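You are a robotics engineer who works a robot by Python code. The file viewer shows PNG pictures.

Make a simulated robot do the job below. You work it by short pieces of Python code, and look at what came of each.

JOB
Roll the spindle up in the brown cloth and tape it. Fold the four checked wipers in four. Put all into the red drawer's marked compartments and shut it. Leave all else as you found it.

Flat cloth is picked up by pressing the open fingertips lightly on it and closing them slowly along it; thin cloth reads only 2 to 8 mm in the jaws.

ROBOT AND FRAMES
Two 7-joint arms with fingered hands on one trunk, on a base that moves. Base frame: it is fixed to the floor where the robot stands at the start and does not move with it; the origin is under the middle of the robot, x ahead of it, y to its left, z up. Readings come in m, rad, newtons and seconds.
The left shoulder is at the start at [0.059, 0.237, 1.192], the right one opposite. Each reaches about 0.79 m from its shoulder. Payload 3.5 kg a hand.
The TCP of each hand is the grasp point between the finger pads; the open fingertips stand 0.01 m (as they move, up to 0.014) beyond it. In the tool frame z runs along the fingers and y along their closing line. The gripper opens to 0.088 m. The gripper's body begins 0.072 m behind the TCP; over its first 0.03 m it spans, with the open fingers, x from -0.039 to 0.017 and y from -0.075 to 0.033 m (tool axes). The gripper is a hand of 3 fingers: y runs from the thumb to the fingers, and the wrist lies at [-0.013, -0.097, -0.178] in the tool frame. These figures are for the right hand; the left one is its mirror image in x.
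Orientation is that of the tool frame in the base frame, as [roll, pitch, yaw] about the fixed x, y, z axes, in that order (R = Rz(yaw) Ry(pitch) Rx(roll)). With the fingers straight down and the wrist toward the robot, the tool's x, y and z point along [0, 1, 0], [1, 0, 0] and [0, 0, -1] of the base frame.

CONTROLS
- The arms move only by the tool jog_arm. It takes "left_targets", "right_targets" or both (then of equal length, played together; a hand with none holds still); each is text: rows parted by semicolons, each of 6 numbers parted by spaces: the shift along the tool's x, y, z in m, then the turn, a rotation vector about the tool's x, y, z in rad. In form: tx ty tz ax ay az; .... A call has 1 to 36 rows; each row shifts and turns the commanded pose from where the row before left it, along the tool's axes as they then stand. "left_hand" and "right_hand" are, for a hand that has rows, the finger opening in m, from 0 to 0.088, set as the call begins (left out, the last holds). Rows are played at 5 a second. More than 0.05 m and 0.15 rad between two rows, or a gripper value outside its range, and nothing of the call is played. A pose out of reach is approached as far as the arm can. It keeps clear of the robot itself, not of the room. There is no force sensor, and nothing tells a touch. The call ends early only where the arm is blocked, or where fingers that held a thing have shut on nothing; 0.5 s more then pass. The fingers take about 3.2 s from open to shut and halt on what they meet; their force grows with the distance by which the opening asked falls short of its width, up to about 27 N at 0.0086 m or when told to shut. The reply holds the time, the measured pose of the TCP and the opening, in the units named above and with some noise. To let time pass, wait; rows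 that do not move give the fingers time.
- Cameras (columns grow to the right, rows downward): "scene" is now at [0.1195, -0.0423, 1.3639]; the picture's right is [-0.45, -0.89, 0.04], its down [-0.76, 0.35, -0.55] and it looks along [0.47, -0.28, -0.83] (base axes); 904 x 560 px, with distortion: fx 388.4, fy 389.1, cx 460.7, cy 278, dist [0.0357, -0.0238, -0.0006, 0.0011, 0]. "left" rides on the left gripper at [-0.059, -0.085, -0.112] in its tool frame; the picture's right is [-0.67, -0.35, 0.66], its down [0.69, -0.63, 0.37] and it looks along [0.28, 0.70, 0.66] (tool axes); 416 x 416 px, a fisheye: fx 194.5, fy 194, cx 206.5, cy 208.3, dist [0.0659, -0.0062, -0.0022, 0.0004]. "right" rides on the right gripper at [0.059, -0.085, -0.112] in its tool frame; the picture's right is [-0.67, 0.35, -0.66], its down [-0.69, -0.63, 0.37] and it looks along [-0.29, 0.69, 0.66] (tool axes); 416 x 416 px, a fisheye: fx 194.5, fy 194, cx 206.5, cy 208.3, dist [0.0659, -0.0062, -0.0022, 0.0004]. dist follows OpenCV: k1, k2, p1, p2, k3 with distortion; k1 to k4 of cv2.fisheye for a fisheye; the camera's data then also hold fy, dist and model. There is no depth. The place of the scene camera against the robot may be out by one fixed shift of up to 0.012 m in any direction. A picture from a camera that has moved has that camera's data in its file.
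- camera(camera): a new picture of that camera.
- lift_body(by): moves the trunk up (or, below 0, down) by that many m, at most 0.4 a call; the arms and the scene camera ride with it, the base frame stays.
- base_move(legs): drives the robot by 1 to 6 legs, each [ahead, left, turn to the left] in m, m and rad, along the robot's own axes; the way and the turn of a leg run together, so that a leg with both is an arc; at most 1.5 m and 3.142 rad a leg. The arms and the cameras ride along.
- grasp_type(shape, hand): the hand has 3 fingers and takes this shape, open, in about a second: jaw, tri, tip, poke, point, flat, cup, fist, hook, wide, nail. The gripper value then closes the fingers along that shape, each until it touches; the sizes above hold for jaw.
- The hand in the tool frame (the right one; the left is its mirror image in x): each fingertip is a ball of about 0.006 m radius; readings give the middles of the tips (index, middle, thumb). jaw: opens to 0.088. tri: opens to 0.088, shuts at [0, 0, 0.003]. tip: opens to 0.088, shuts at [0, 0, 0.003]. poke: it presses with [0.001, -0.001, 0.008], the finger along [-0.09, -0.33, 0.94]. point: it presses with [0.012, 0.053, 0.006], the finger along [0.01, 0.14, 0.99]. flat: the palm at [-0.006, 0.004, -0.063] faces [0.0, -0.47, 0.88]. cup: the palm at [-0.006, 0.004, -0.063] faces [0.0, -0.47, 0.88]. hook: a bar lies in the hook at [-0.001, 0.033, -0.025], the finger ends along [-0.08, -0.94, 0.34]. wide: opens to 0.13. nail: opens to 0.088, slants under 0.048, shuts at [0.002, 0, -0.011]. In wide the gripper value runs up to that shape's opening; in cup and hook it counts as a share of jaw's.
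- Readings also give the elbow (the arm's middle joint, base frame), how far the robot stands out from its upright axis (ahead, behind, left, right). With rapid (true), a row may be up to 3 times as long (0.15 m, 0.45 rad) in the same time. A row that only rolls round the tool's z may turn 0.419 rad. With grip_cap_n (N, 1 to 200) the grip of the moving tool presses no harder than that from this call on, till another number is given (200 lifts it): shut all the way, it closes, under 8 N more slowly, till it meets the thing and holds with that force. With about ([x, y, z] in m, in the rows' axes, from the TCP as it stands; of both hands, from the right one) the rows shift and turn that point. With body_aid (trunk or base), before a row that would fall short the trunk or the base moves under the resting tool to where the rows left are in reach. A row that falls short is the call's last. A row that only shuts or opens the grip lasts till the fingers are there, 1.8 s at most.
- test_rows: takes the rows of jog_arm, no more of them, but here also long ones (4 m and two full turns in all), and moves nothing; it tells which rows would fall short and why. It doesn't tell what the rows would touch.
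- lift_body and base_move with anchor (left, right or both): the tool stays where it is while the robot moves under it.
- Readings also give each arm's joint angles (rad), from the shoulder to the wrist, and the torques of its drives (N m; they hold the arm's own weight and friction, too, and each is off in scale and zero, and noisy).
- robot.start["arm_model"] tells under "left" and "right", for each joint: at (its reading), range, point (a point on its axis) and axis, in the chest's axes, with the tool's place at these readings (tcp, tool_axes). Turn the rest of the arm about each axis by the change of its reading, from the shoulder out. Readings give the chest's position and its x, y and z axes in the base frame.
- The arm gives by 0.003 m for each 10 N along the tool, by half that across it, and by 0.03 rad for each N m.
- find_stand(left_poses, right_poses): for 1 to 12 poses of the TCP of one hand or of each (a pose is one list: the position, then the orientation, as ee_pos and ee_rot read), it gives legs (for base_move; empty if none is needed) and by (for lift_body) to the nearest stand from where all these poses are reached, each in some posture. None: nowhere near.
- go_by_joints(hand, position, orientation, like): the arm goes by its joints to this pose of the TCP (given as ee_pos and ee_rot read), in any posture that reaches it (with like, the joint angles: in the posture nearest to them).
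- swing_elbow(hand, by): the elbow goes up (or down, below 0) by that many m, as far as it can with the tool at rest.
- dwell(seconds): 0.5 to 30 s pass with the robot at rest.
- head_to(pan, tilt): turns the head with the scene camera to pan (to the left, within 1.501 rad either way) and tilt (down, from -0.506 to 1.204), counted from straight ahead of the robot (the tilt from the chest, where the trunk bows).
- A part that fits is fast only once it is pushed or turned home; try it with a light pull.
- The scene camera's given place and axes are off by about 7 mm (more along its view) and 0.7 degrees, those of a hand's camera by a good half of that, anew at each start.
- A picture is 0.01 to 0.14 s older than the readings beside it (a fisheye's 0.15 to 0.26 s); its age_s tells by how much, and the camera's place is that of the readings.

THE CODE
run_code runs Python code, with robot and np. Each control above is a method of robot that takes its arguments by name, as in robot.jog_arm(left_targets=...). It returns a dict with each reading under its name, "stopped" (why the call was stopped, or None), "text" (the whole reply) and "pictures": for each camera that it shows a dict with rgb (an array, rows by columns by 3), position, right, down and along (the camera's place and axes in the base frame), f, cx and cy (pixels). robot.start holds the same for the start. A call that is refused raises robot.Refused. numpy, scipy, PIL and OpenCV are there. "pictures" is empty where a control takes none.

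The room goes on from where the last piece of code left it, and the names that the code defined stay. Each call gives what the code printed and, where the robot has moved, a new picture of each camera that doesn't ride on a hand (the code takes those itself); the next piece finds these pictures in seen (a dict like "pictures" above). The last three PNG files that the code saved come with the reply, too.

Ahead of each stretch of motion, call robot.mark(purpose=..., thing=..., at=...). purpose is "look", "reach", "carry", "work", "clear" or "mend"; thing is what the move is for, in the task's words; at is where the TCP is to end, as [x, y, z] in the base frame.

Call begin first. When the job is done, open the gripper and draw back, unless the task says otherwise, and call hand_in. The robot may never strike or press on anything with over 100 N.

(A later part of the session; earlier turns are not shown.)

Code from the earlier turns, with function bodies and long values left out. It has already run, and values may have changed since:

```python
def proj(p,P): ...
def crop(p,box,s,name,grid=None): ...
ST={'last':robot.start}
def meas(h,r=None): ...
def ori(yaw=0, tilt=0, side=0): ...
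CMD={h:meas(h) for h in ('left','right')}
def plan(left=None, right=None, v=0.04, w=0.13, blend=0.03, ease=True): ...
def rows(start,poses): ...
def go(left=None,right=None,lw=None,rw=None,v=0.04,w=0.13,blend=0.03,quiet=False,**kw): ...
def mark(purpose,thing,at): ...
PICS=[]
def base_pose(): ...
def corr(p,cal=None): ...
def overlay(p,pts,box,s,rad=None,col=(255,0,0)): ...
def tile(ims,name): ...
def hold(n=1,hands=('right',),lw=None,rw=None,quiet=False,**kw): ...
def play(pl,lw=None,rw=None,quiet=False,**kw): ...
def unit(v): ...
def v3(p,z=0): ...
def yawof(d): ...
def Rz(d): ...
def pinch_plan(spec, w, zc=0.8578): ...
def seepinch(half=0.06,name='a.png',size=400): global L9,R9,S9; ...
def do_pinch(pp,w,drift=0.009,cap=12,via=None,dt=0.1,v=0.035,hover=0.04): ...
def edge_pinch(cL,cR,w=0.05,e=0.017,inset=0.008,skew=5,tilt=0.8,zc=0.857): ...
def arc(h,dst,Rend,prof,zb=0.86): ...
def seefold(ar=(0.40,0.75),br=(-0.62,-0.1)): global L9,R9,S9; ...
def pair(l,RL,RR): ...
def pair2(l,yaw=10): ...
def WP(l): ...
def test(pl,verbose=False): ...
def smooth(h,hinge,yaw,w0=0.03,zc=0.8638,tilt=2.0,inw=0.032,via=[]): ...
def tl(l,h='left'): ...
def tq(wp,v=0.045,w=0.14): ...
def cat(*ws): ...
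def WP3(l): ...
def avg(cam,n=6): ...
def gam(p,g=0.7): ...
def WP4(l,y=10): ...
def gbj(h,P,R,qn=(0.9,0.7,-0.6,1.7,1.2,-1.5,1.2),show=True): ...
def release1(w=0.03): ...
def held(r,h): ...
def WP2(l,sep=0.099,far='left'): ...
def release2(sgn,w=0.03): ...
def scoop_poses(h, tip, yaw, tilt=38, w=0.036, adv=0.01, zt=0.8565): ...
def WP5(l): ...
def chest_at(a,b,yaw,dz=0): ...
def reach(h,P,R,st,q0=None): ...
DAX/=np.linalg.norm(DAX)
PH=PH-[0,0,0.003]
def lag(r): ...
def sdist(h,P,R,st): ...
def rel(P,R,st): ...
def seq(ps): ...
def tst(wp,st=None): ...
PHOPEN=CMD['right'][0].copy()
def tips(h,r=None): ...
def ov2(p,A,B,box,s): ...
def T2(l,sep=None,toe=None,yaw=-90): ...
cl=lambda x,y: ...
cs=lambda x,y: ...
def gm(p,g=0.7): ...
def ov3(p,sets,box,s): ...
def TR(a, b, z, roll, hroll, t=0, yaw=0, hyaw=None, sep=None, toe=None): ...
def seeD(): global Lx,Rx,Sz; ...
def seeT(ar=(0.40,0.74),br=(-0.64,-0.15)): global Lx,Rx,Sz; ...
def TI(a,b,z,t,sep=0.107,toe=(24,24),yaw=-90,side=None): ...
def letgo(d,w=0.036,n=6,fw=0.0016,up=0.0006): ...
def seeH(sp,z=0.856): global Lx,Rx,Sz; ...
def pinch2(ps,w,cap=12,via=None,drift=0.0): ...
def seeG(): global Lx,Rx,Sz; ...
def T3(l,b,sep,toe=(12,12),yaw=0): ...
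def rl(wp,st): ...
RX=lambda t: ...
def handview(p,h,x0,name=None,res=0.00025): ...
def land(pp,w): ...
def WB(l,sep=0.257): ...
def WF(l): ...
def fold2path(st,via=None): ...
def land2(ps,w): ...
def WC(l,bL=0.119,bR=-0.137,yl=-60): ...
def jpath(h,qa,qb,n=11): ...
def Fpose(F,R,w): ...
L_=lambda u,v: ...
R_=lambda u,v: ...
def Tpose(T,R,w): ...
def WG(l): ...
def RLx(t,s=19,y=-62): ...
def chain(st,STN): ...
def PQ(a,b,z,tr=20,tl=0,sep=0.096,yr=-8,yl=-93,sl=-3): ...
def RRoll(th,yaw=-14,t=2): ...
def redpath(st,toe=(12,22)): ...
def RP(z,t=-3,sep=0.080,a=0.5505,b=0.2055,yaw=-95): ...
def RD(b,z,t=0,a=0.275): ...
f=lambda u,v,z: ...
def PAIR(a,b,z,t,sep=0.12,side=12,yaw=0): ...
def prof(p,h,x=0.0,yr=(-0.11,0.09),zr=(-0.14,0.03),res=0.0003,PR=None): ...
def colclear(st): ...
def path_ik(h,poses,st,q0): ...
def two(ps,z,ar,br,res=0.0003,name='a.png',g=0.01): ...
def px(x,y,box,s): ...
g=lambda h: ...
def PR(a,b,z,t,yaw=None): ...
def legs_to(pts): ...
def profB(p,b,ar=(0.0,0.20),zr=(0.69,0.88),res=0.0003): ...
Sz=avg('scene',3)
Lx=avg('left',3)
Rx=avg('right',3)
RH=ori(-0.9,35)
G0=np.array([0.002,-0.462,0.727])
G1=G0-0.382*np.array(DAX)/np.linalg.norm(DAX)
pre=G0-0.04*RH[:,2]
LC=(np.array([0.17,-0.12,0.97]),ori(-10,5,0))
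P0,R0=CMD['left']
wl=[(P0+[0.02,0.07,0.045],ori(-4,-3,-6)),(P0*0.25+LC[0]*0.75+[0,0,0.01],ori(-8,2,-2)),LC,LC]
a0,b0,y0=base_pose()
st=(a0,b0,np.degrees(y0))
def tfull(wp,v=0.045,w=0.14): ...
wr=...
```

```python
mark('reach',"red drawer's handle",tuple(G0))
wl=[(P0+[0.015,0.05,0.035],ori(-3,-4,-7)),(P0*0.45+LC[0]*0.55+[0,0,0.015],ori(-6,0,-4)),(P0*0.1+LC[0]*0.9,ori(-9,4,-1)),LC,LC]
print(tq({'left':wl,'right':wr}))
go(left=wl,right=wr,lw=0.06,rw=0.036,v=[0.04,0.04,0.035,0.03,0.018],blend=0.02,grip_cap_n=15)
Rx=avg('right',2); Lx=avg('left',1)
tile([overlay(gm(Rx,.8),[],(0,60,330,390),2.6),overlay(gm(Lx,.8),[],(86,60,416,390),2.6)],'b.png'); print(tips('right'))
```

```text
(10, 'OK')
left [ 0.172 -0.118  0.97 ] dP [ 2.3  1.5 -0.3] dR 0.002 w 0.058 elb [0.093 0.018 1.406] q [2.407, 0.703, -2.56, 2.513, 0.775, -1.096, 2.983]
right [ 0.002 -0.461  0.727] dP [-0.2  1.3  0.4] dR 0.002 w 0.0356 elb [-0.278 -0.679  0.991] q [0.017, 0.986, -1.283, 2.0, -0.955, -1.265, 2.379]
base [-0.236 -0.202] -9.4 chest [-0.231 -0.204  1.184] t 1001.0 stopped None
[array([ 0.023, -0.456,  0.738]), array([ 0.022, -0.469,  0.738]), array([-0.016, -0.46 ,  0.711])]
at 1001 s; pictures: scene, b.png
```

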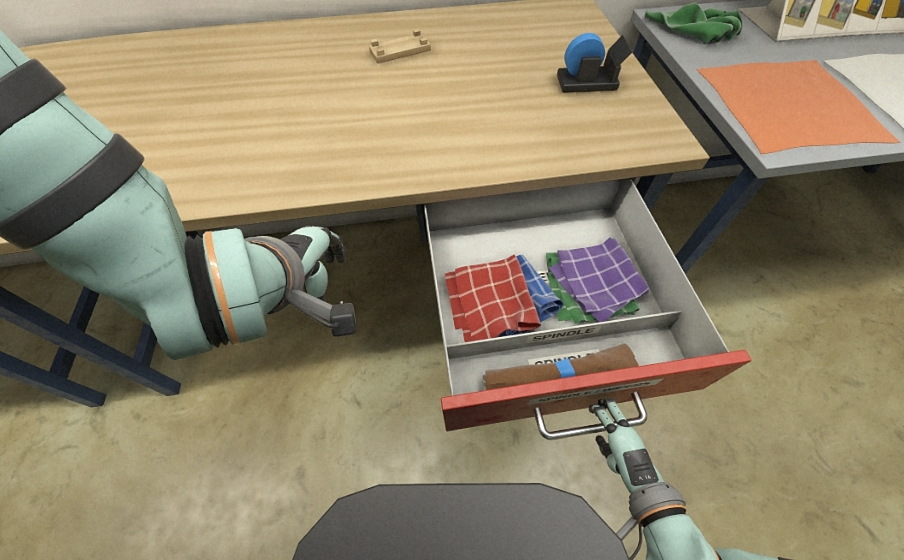

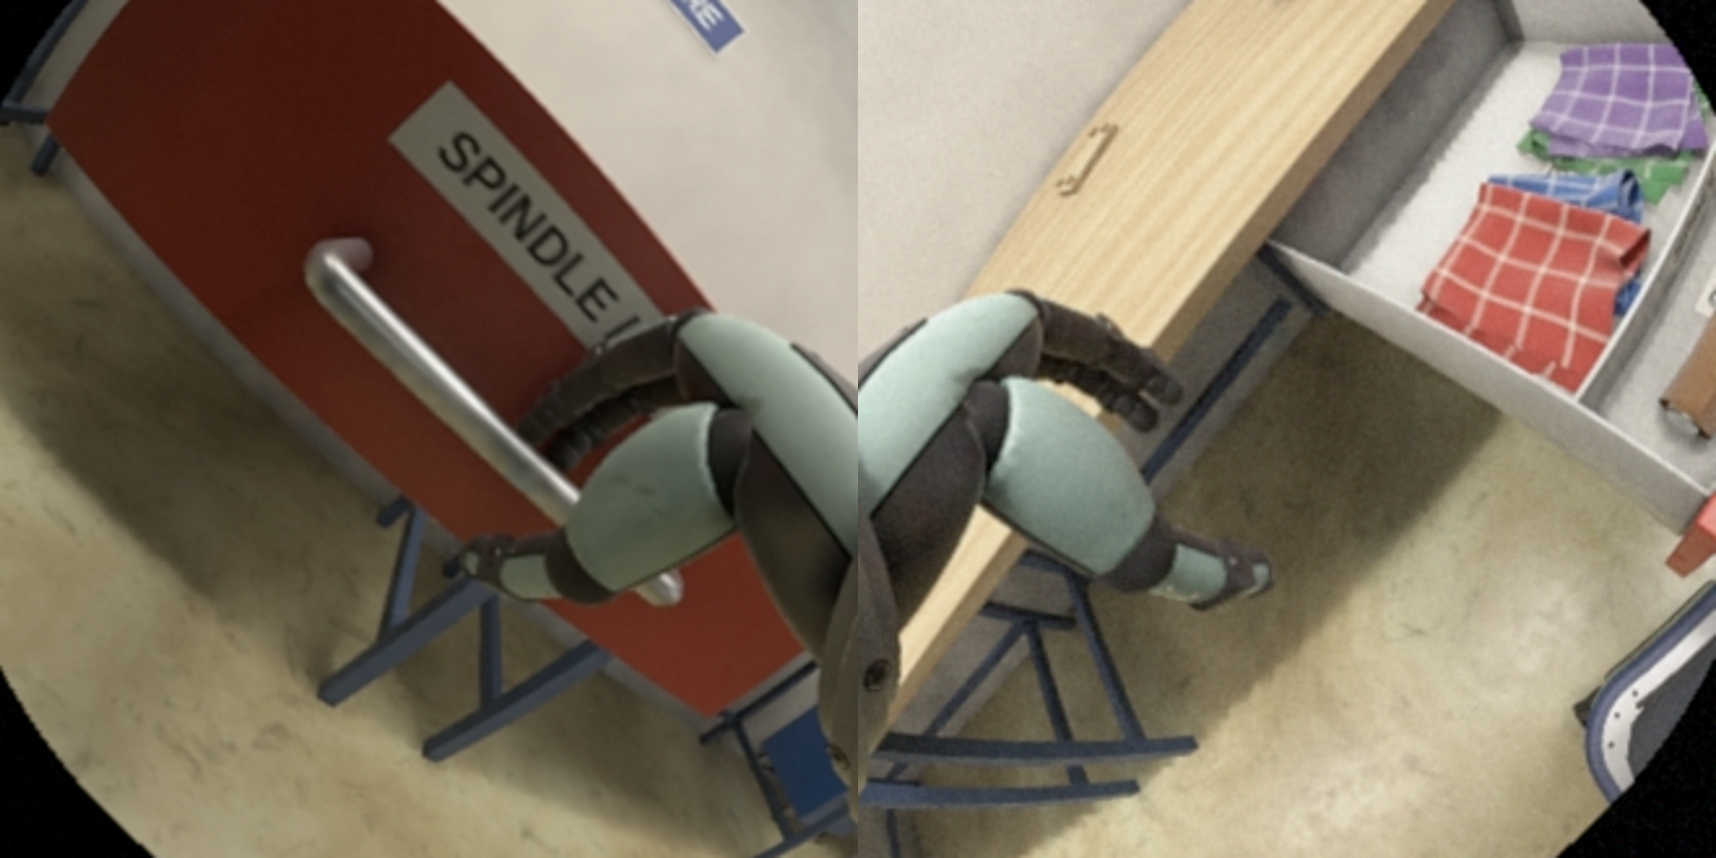

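```python
Sz=avg('scene',4); Lx=avg('left',4)
tile([overlay(gm(Sz,.75),[],(470,350,530,405),14),overlay(gm(Lx,.75),[],(376,190,416,245),14)],'a.png')
crop(gm(Sz,.85),(420,200,760,440),4.5,'b.png'); print(Sz['position'],Lx['position'])
```

```text
[-0.098 -0.231  1.362] [ 0.065 -0.159  1.078]
at 1001 s; pictures: a.png, b.png
```

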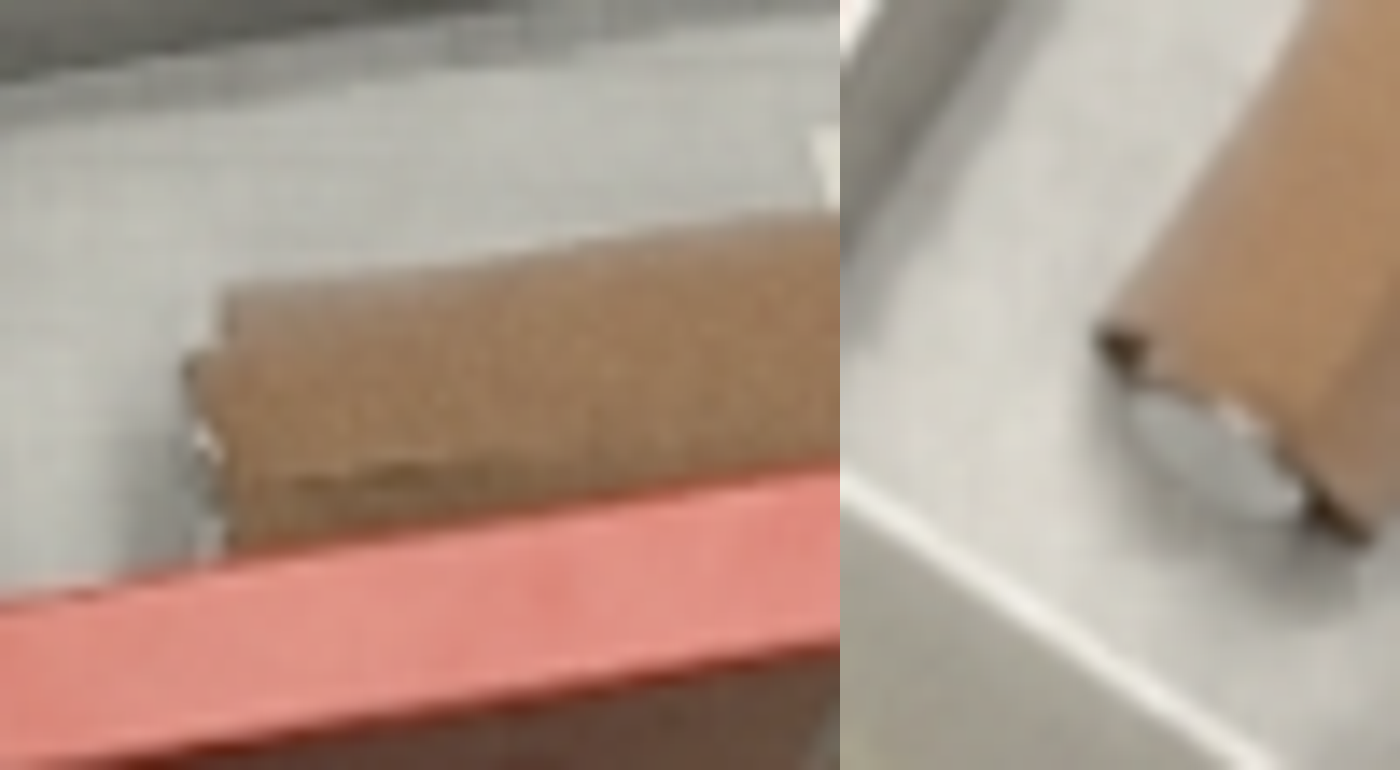

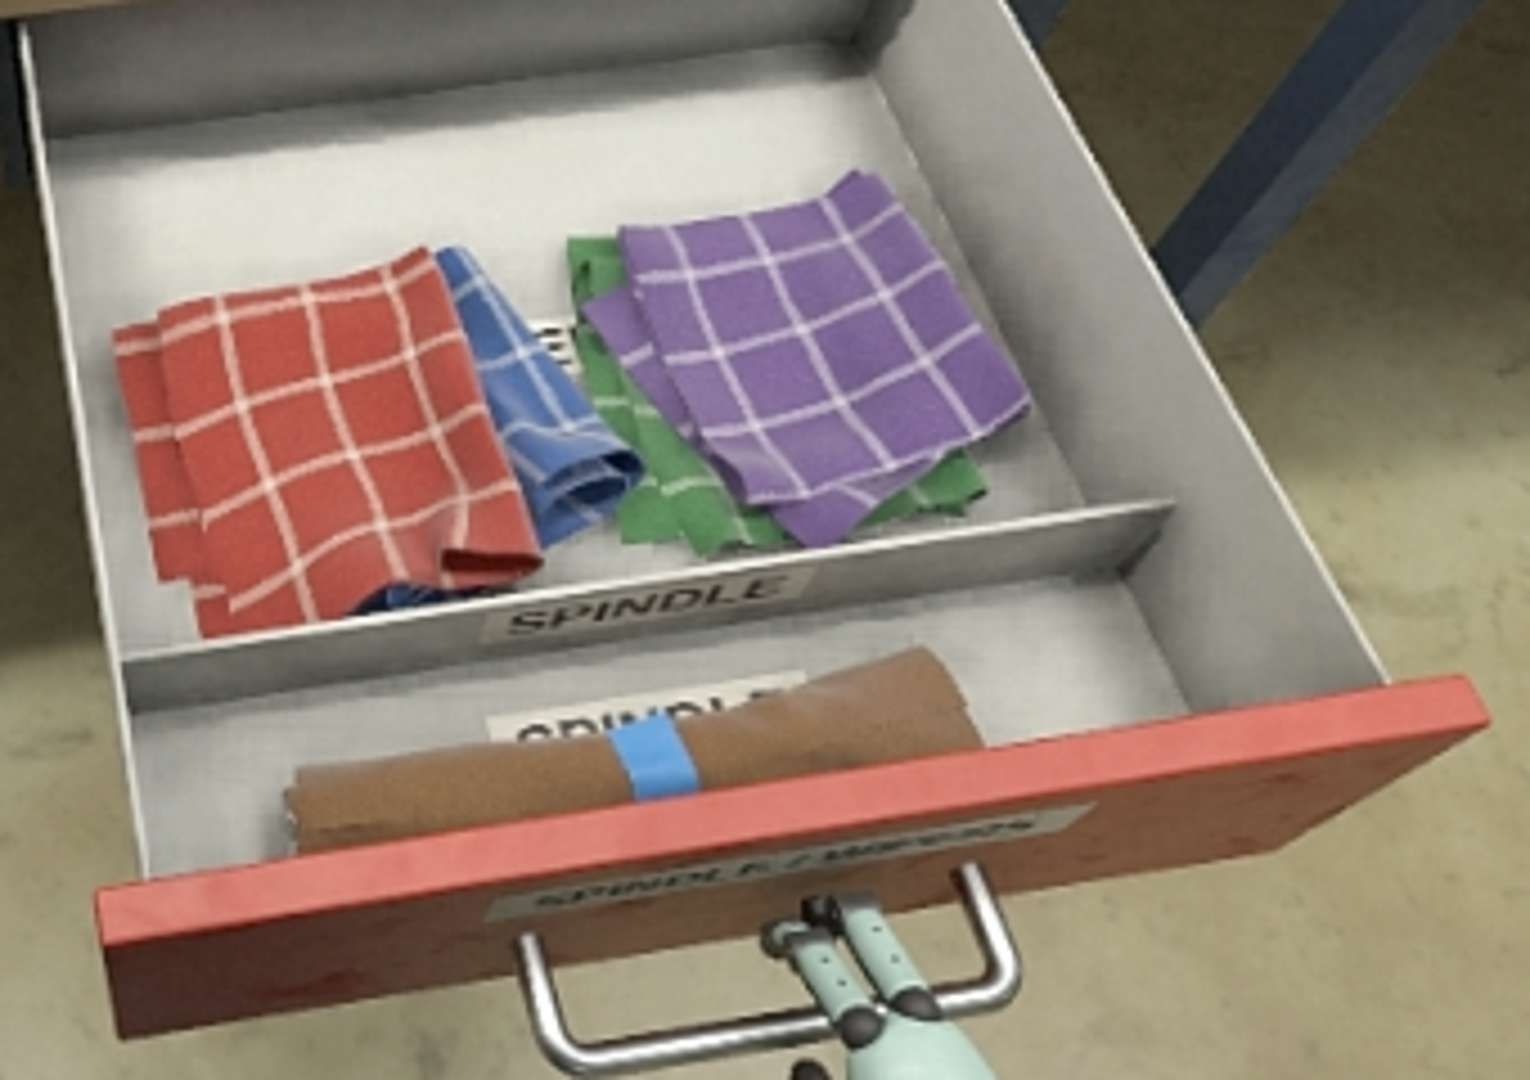

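```python
hold(1,('right',),rw=0.0,quiet=True); print(ST['last']['right_width'],tips('right'))
mark('work','red drawer',tuple(G1))
N=18; s=np.arange(1,N+1)/N; s=0.5-0.5*np.cos(np.pi*s)
pl={'right':[(G0+(G1-G0)*x,RH) for x in s]}
t=robot.test_rows(right_targets=rows(CMD['right'],pl['right']))['text']; okk='every row is in reach' in t; print(okk)
if okk and ST['last']['right_width']>0.002:
    play(pl); print(tips('right'),ST['last']['right_joint torques'])
Sz=avg('scene',2); Rx=avg('right',2)
tile([overlay(gm(Rx,.8),[],(0,0,416,416),2)],'b.png'); crop(gm(Sz,.8),(400,130,720,290),4.5,'a.png')
```

```text
0.0 [array([ 0.007, -0.455,  0.727]), array([ 0.003, -0.471,  0.725]), array([-0.   , -0.461,  0.722])]
True
at 1004 s; pictures: scene, b.png, a.png
```

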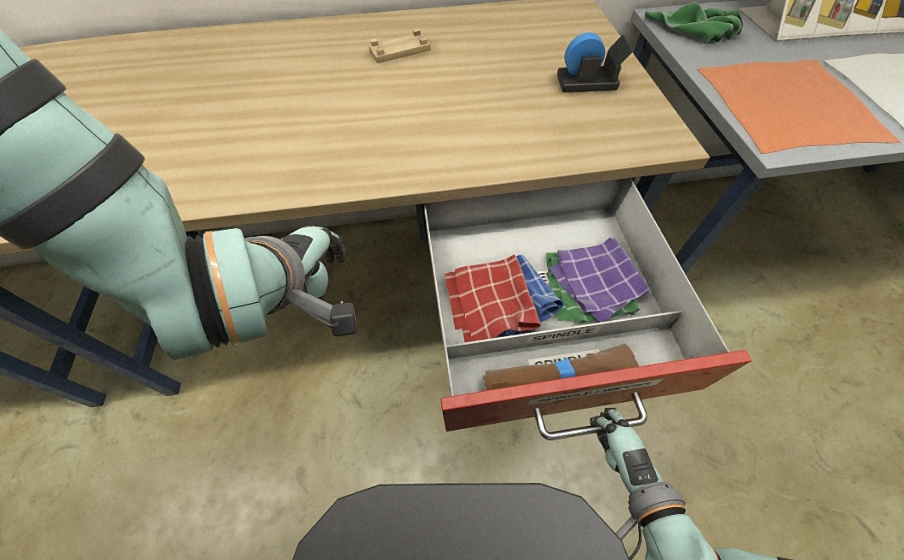

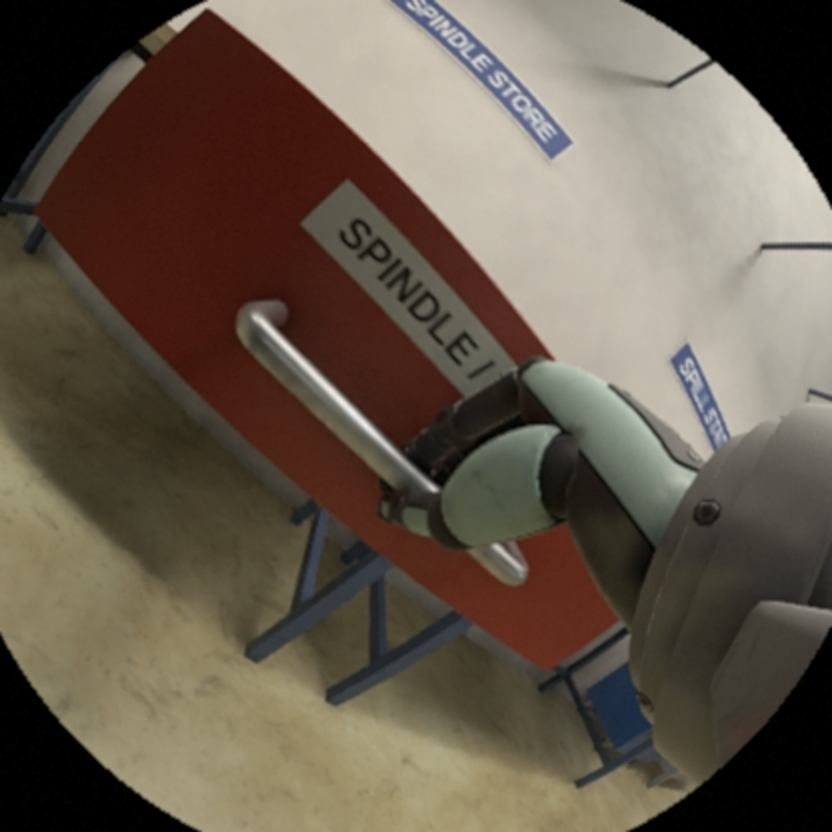

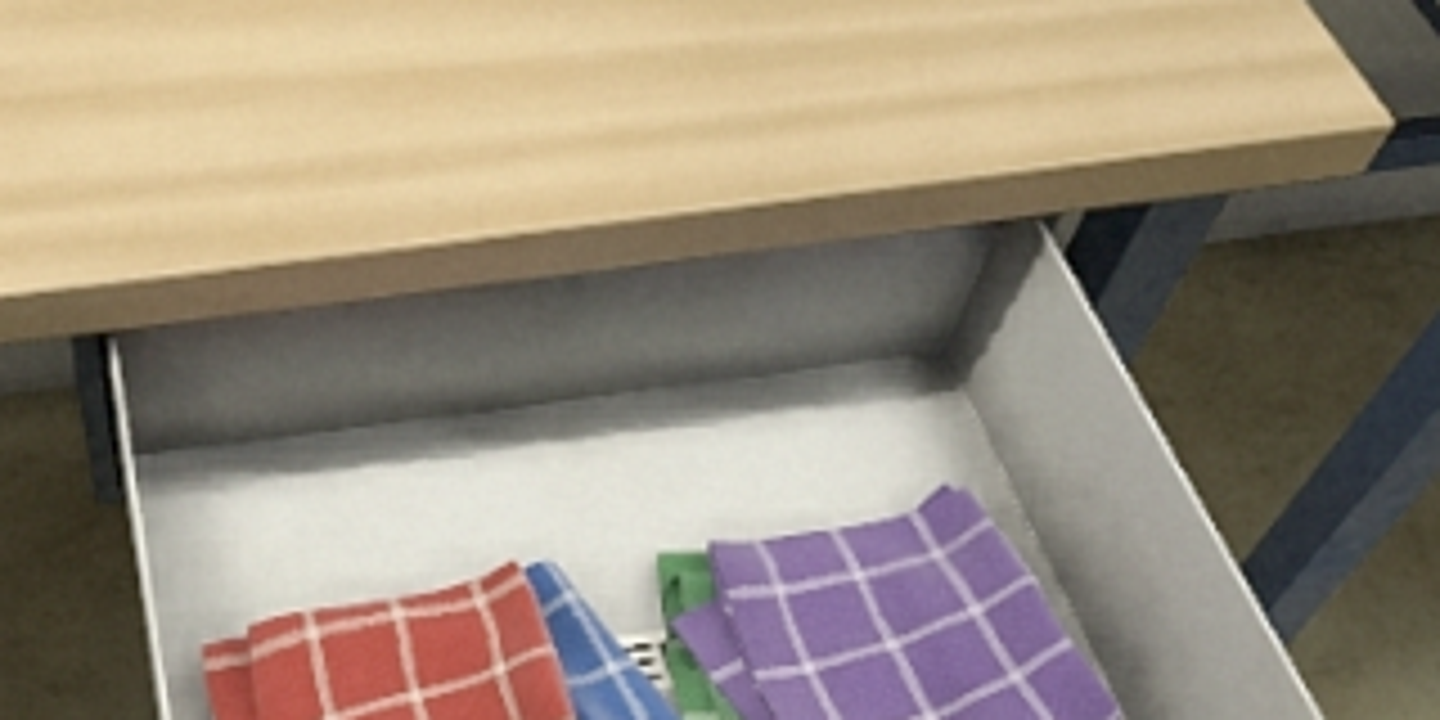

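```python
mark('work','red drawer',tuple(G1))
Rx0=Rx
play(pl); print(tips('right'),ST['last']['right_joint torques'])
Sz=avg('scene',3); Rx=avg('right',2)
tile([overlay(gm(Rx0,.8),[],(60,110,330,380),3),overlay(gm(Rx,.8),[],(60,110,330,380),3)],'b.png'); crop(gm(Sz,.8),(400,130,720,290),4.5,'a.png')
```

```text
left [ 0.173 -0.119  0.969] dP [ 3.3  0.9 -0.7] dR 0.002 w 0.058 elb [0.093 0.018 1.407] q [2.412, 0.703, -2.56, 2.522, 0.778, -1.105, 2.988]
right [ 0.384 -0.467  0.726] dP [ 0.1  1.2 -1.1] dR 0.004 w 0.0 elb [-0.022 -0.559  0.983] q [0.836, 0.459, -1.201, 0.887, -0.77, -0.578, 2.328]
base [-0.236 -0.202] -9.4 chest [-0.228 -0.205  1.183] t 1007.6 stopped None
[array([ 0.388, -0.461,  0.726]), array([ 0.385, -0.476,  0.724]), array([ 0.382, -0.467,  0.722])] [20.22, 4.79, 6.26, 3.23, -1.1, -1.48, 0.23]
at 1008 s; pictures: scene, b.png, a.png
```

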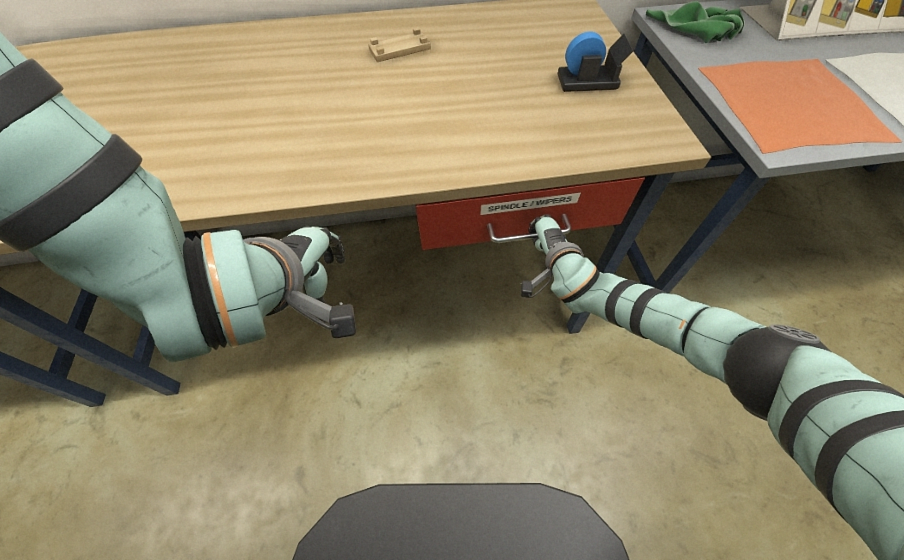

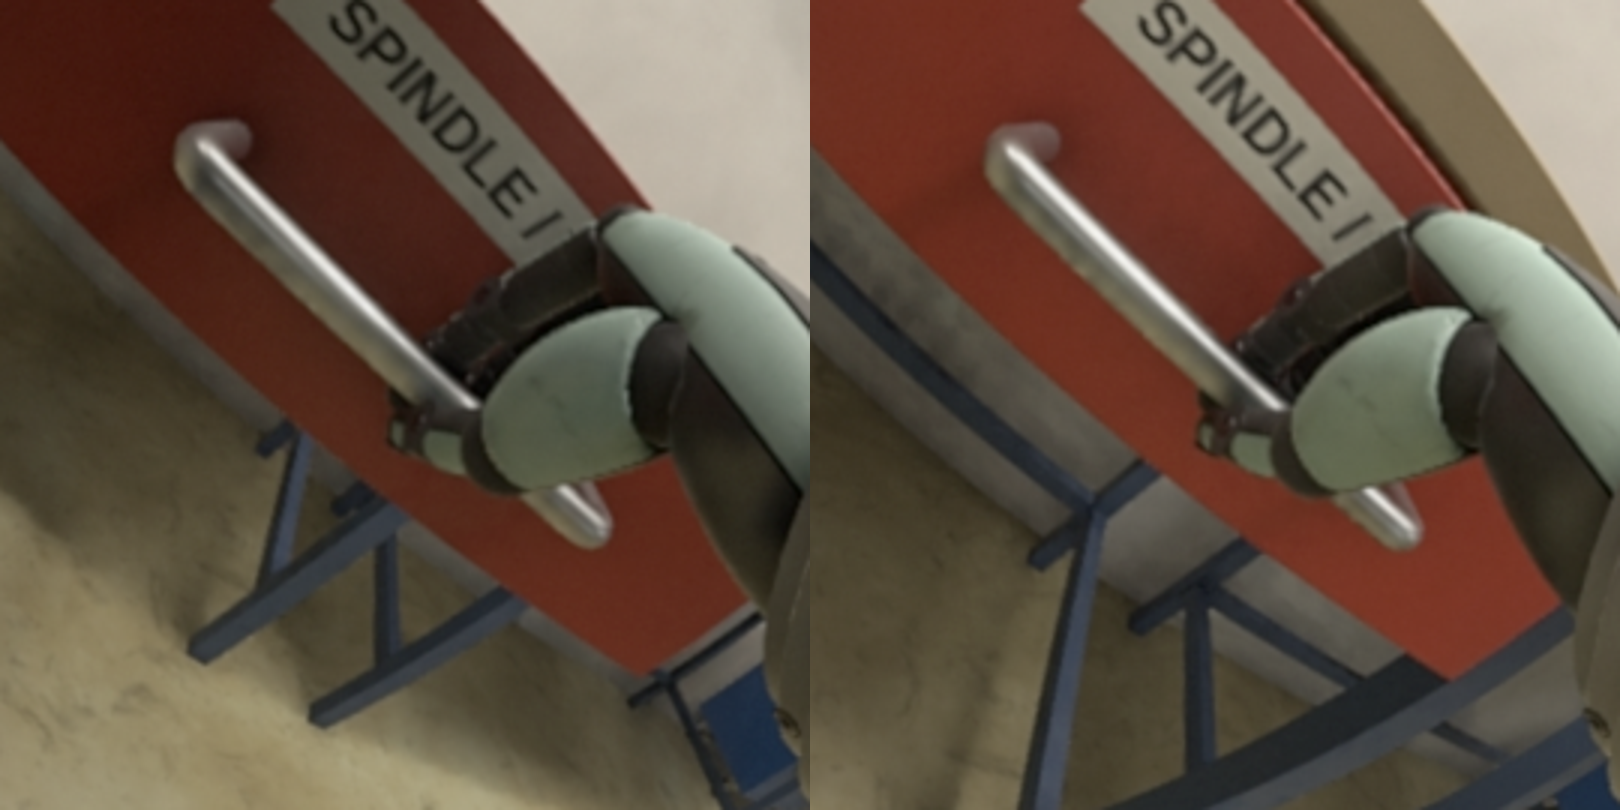

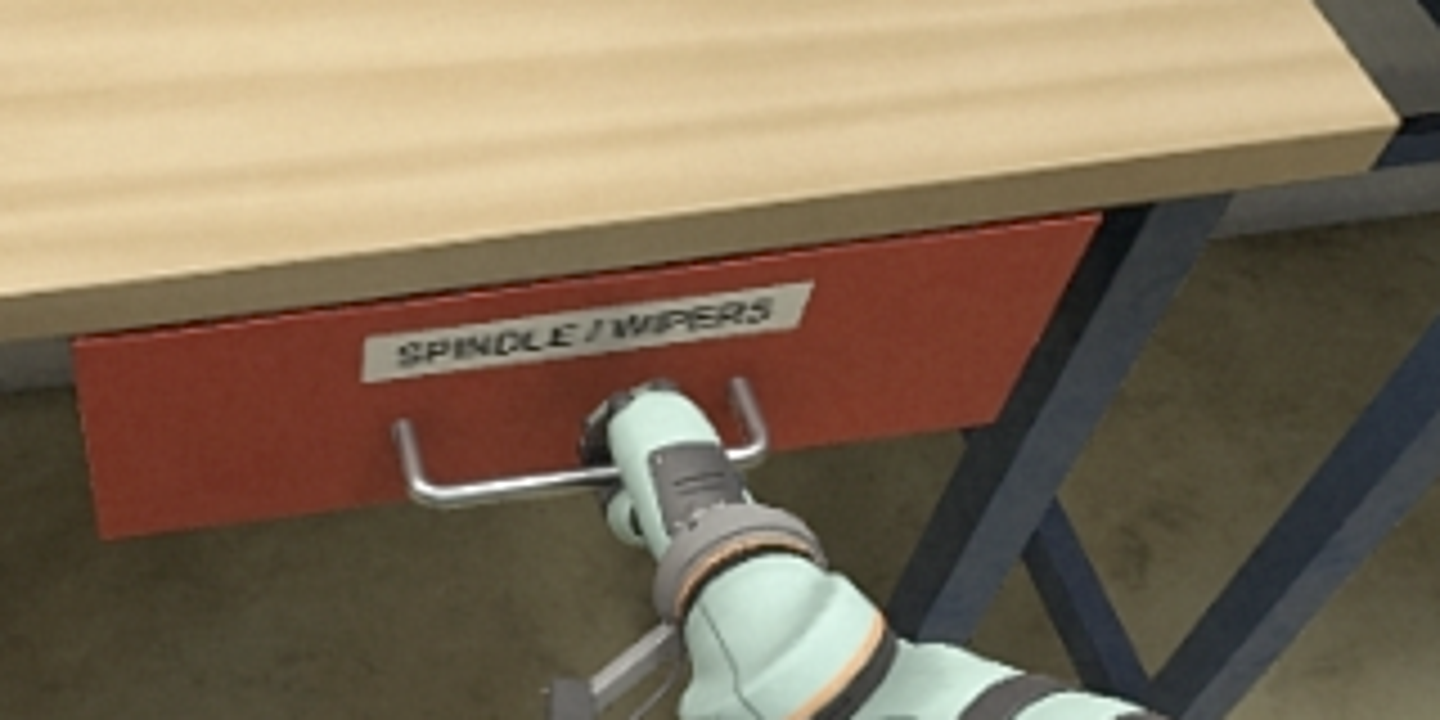

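```python
Hc=np.array([0.376,-0.456,0.728]); c=[]
for i,p in enumerate(PICS):
    s=p.get('state')
    if s and p['cam']=='scene' and s['time_s']<900:
        uv=proj(corr(p),Hc)[0]
        if 60<uv[0]<840 and 30<uv[1]<530 and p['position'][0]<0.33: c.append((i,s['time_s'],p['position'].round(2),meas('right',s)[0].round(2)))
last=None
for x in c:
    if x[1]!=last and (x[1]<30 or 520<x[1]<700): print(x)
    last=x[1]
```

```text
(0, 0.0, array([ 0.11, -0.06,  1.36]), array([ 0.24, -0.42,  0.85]))
(7, 11.7, array([ 0.31, -0.02,  1.37]), array([ 0.66, -0.26,  0.99]))
(12, 26.3, array([0.2 , 0.  , 1.36]), array([ 0.56, -0.  ,  0.89]))
(427, 523.4, array([ 0.22, -0.1 ,  1.36]), array([ 0.24, -0.42,  0.95]))
(432, 526.2, array([ 0.22, -0.1 ,  1.36]), array([ 0.36, -0.46,  0.76]))
(434, 530.9, array([ 0.22, -0.1 ,  1.36]), array([ 0.36, -0.46,  0.73]))
(435, 533.3, array([ 0.22, -0.1 ,  1.36]), array([ 0.18, -0.45,  0.73]))
(438, 534.8, array([ 0.22, -0.1 ,  1.36]), array([ 0.11, -0.45,  0.73]))
(444, 540.9, array([ 0.22, -0.1 ,  1.36]), array([-0.  , -0.45,  0.73]))
(455, 549.4, array([ 0.24, -0.15,  1.36]), array([ 0.34, -0.52,  0.97]))
(466, 552.0, array([ 0.24, -0.15,  1.36]), array([ 0.48, -0.53,  0.89]))
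(477, 561.9, array([ 0.24, -0.14,  1.36]), array([ 0.19, -0.36,  0.88]))
(486, 565.1, array([ 0.24, -0.14,  1.36]), array([ 0.22, -0.41,  0.86]))
(495, 568.6, array([ 0.24, -0.15,  1.36]), array([ 0.2 , -0.37,  0.9 ]))
(504, 572.8, array([ 0.24, -0.15,  1.36]), array([ 0.19, -0.58,  0.72]))
(513, 579.1, array([ 0.24, -0.14,  1.36]), array([ 0.49, -0.56,  0.87]))
(522, 584.5, array([ 0.24, -0.14,  1.36]), array([ 0.49, -0.33,  0.9 ]))
(530, 593.3, array([ 0.24, -0.14,  1.36]), array([ 0.49, -0.33,  0.9 ]))
(538, 601.8, array([ 0.24, -0.14,  1.36]), array([ 0.21, -0.37,  0.86]))
(547, 607.7, array([ 0.24, -0.15,  1.36]), array([ 0.22, -0.6 ,  0.72]))
(550, 615.9, array([ 0.27, -0.08,  1.36]), array([ 0.45, -0.5 ,  0.96]))
(563, 617.5, array([ 0.27, -0.08,  1.36]), array([ 0.5 , -0.56,  0.89]))
(571, 625.4, array([ 0.27, -0.08,  1.36]), array([ 0.51, -0.56,  0.9 ]))
(577, 630.9, array([ 0.18, -0.03,  1.36]), array([ 0.54, -0.18,  1.2 ]))
(585, 638.8, array([ 0.18, -0.03,  1.36]), array([ 0.72, -0.17,  0.87]))
(612, 666.6, array([ 0.24, -0.15,  1.36]), array([ 0.22, -0.36,  0.86]))
(621, 669.2, array([ 0.24, -0.15,  1.36]), array([ 0.22, -0.5 ,  0.79]))
(630, 671.3, array([ 0.24, -0.15,  1.36]), array([ 0.22, -0.59,  0.73]))
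(639, 677.2, array([ 0.24, -0.15,  1.36]), array([ 0.22, -0.39,  0.86]))
(642, 679.2, array([ 0.24, -0.15,  1.36]), array([ 0.26, -0.37,  0.86]))
(656, 683.7, array([ 0.24, -0.15,  1.36]), array([ 0.22, -0.59,  0.73]))
(665, 685.1, array([ 0.24, -0.15,  1.36]), array([ 0.22, -0.61,  0.73]))
(674, 689.7, array([ 0.24, -0.15,  1.36]), array([ 0.22, -0.61,  0.79]))
(683, 694.4, array([ 0.17, -0.06,  1.36]), array([ 0.47, -0.4 ,  0.98]))
at 1008 s; pictures: none, as the robot has not moved
```

```python
two([gm(corr(PICS[0]),.8),gm(corr(PICS[427]),.8),gm(Sz,.8)],0.728,(0.35,0.47),(-0.60,-0.30),0.0003,'a.png',0.01)
two([gm(corr(PICS[0]),.8),gm(corr(PICS[427]),.8),gm(Sz,.8)],0.82,(0.38,0.47),(-0.72,-0.18),0.0004,'c.png',0.01)
print([(i,PICS[i]['cam'],PICS[i]['state']['time_s'],meas('right',PICS[i]['state'])[0].round(3),PICS[i]['state']['right_width']) for i in range(430,437)])
```

```text
[(430, 'scene', 523.4, array([ 0.245, -0.421,  0.951]), 0.0389), (431, 'right', 526.2, array([ 0.361, -0.456,  0.76 ]), 0.0375), (432, 'scene', 526.2, array([ 0.361, -0.456,  0.76 ]), 0.0375), (433, 'right', 530.9, array([ 0.363, -0.456,  0.726]), 0.002), (434, 'scene', 530.9, array([ 0.363, -0.456,  0.726]), 0.002), (435, 'scene', 533.3, array([ 0.182, -0.453,  0.726]), 0.002), (436, 'scene', 533.3, array([ 0.182, -0.453,  0.726]), 0.002)]
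at 1008 s; pictures: a.png, c.png
```

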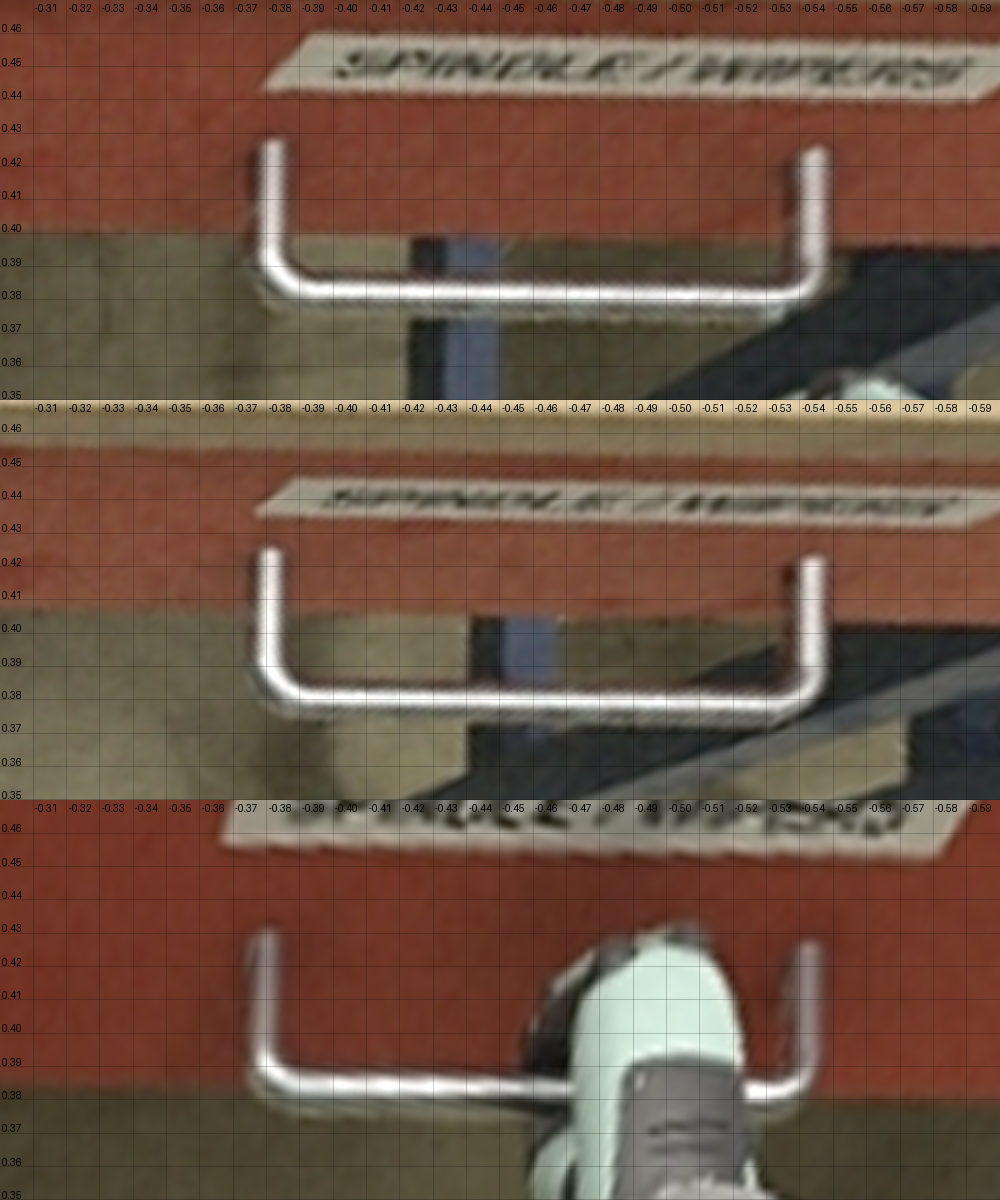

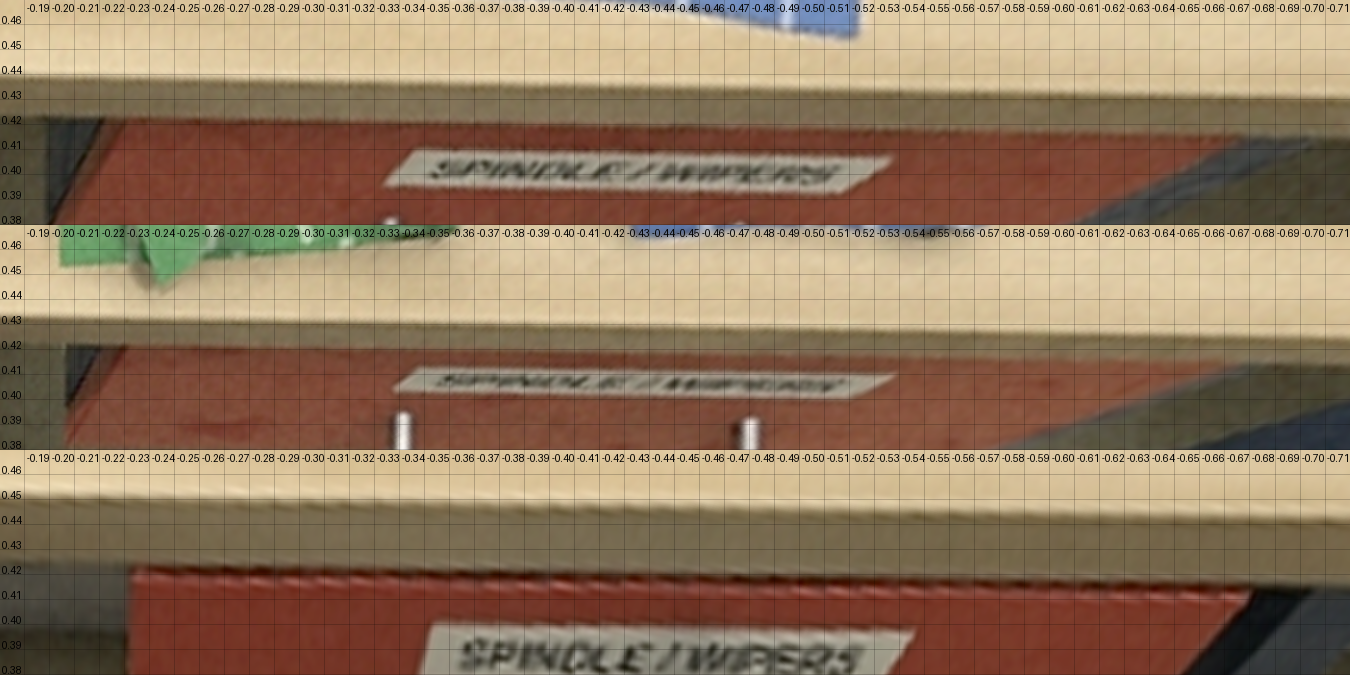

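```python
G2=G1+np.array([0.005,-0.0001,0]); mark('work','red drawer',tuple(G2))
T0=np.array(ST['last']['right_joint torques']); S0=Sz; Rx1=Rx
play({'right':[(G1+(G2-G1)*x,RH) for x in (0.5,1.0)]}); print(np.array(ST['last']['right_joint torques'])-T0, tips('right'),ST['last']['right_width'])
Sz=avg('scene',3); Rx=avg('right',2)
two([gm(S0,.8),gm(Sz,.8)],0.728,(0.36,0.47),(-0.60,-0.30),0.00025,'a.png',0.005)
tile([overlay(gm(Rx1,.8),[],(60,50,330,320),3),overlay(gm(Rx,.8),[],(60,50,330,320),3)],'b.png')
```

```text
left [ 0.173 -0.119  0.97 ] dP [ 2.6  1.1 -0.5] dR 0.002 w 0.058 elb [0.093 0.018 1.407] q [2.41, 0.703, -2.56, 2.52, 0.777, -1.103, 2.986]
right [ 0.387 -0.467  0.726] dP [-1.9  1.3 -0.8] dR 0.002 w 0.0 elb [-0.019 -0.555  0.983] q [0.845, 0.443, -1.201, 0.853, -0.792, -0.564, 2.347]
base [-0.236 -0.202] -9.4 chest [-0.229 -0.205  1.183] t 1008.4 stopped None
[ 2.34  1.07  0.89 -0.22  0.05 -0.63 -0.06] [array([ 0.39 , -0.462,  0.725]), array([ 0.386, -0.476,  0.725]), array([ 0.385, -0.467,  0.722])] 0.0
at 1008 s; pictures: scene, a.png, b.png
```

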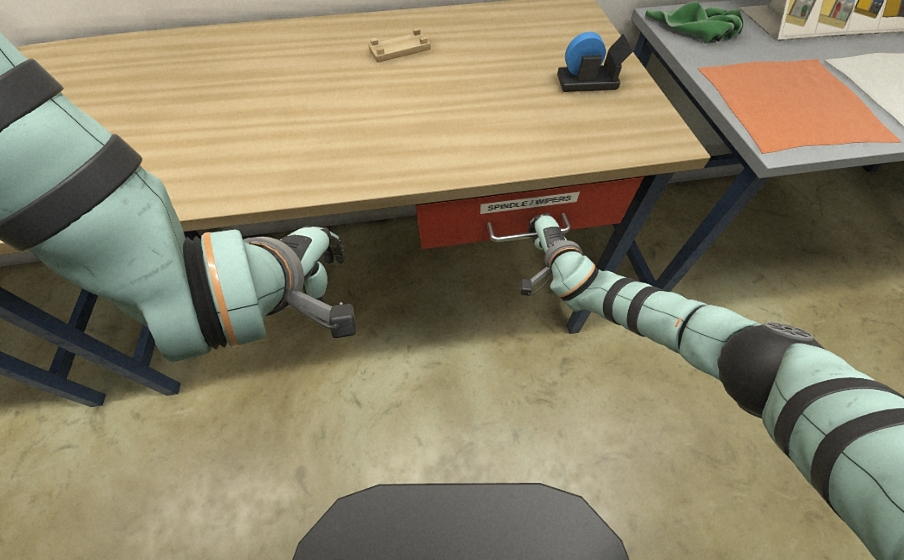

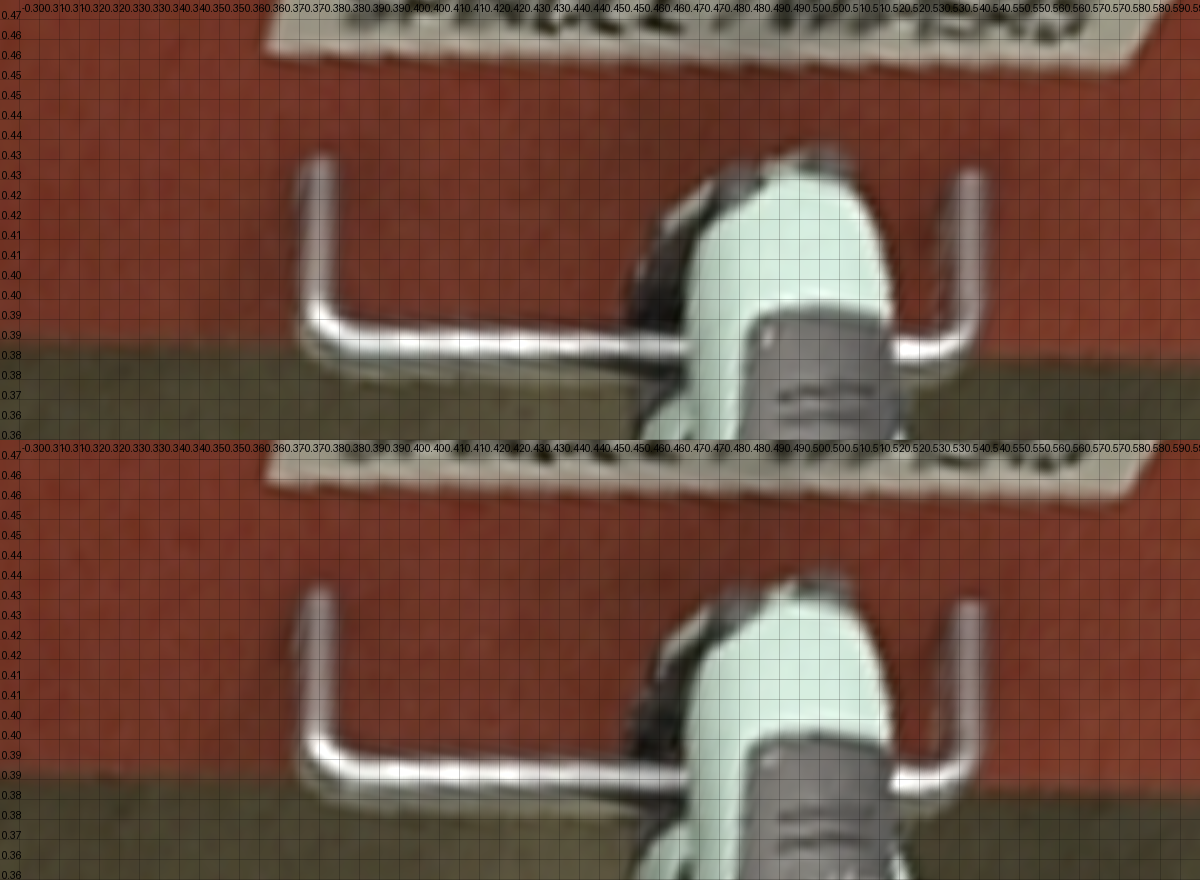

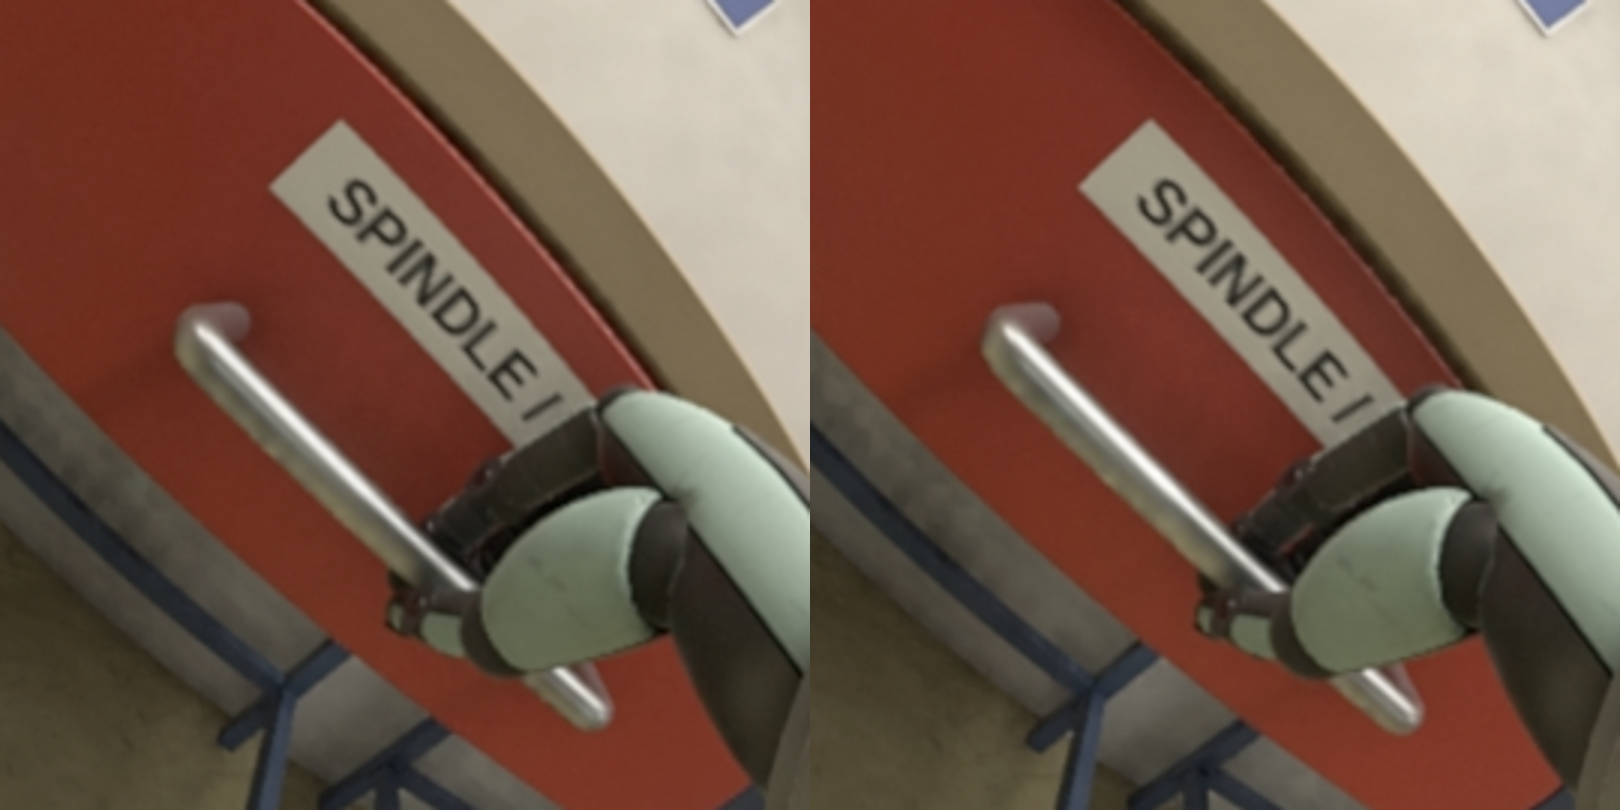

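```python
G3=G1+np.array([0.003,0,0]); END=np.array([0.20,-0.50,0.86])
mark('clear',"red drawer's handle",tuple(END))
play({'right':[(G3,RH)]*6},rw=0.036,quiet=True); print(ST['last']['right_width'])
wp={'right':[(G3-0.05*RH[:,2],RH),(END,ori(-5,25))]}; print(tq(wp))
pl=plan(**wp,v=[0.02,0.04],blend=0.015)
k=4
play({'right':pl['right'][:k]},quiet=True); play({'right':pl['right'][k:]},rw=0.07) if False else None
```

```text
0.0361
(7, 'OK')
at 1012 s; pictures: scene
```

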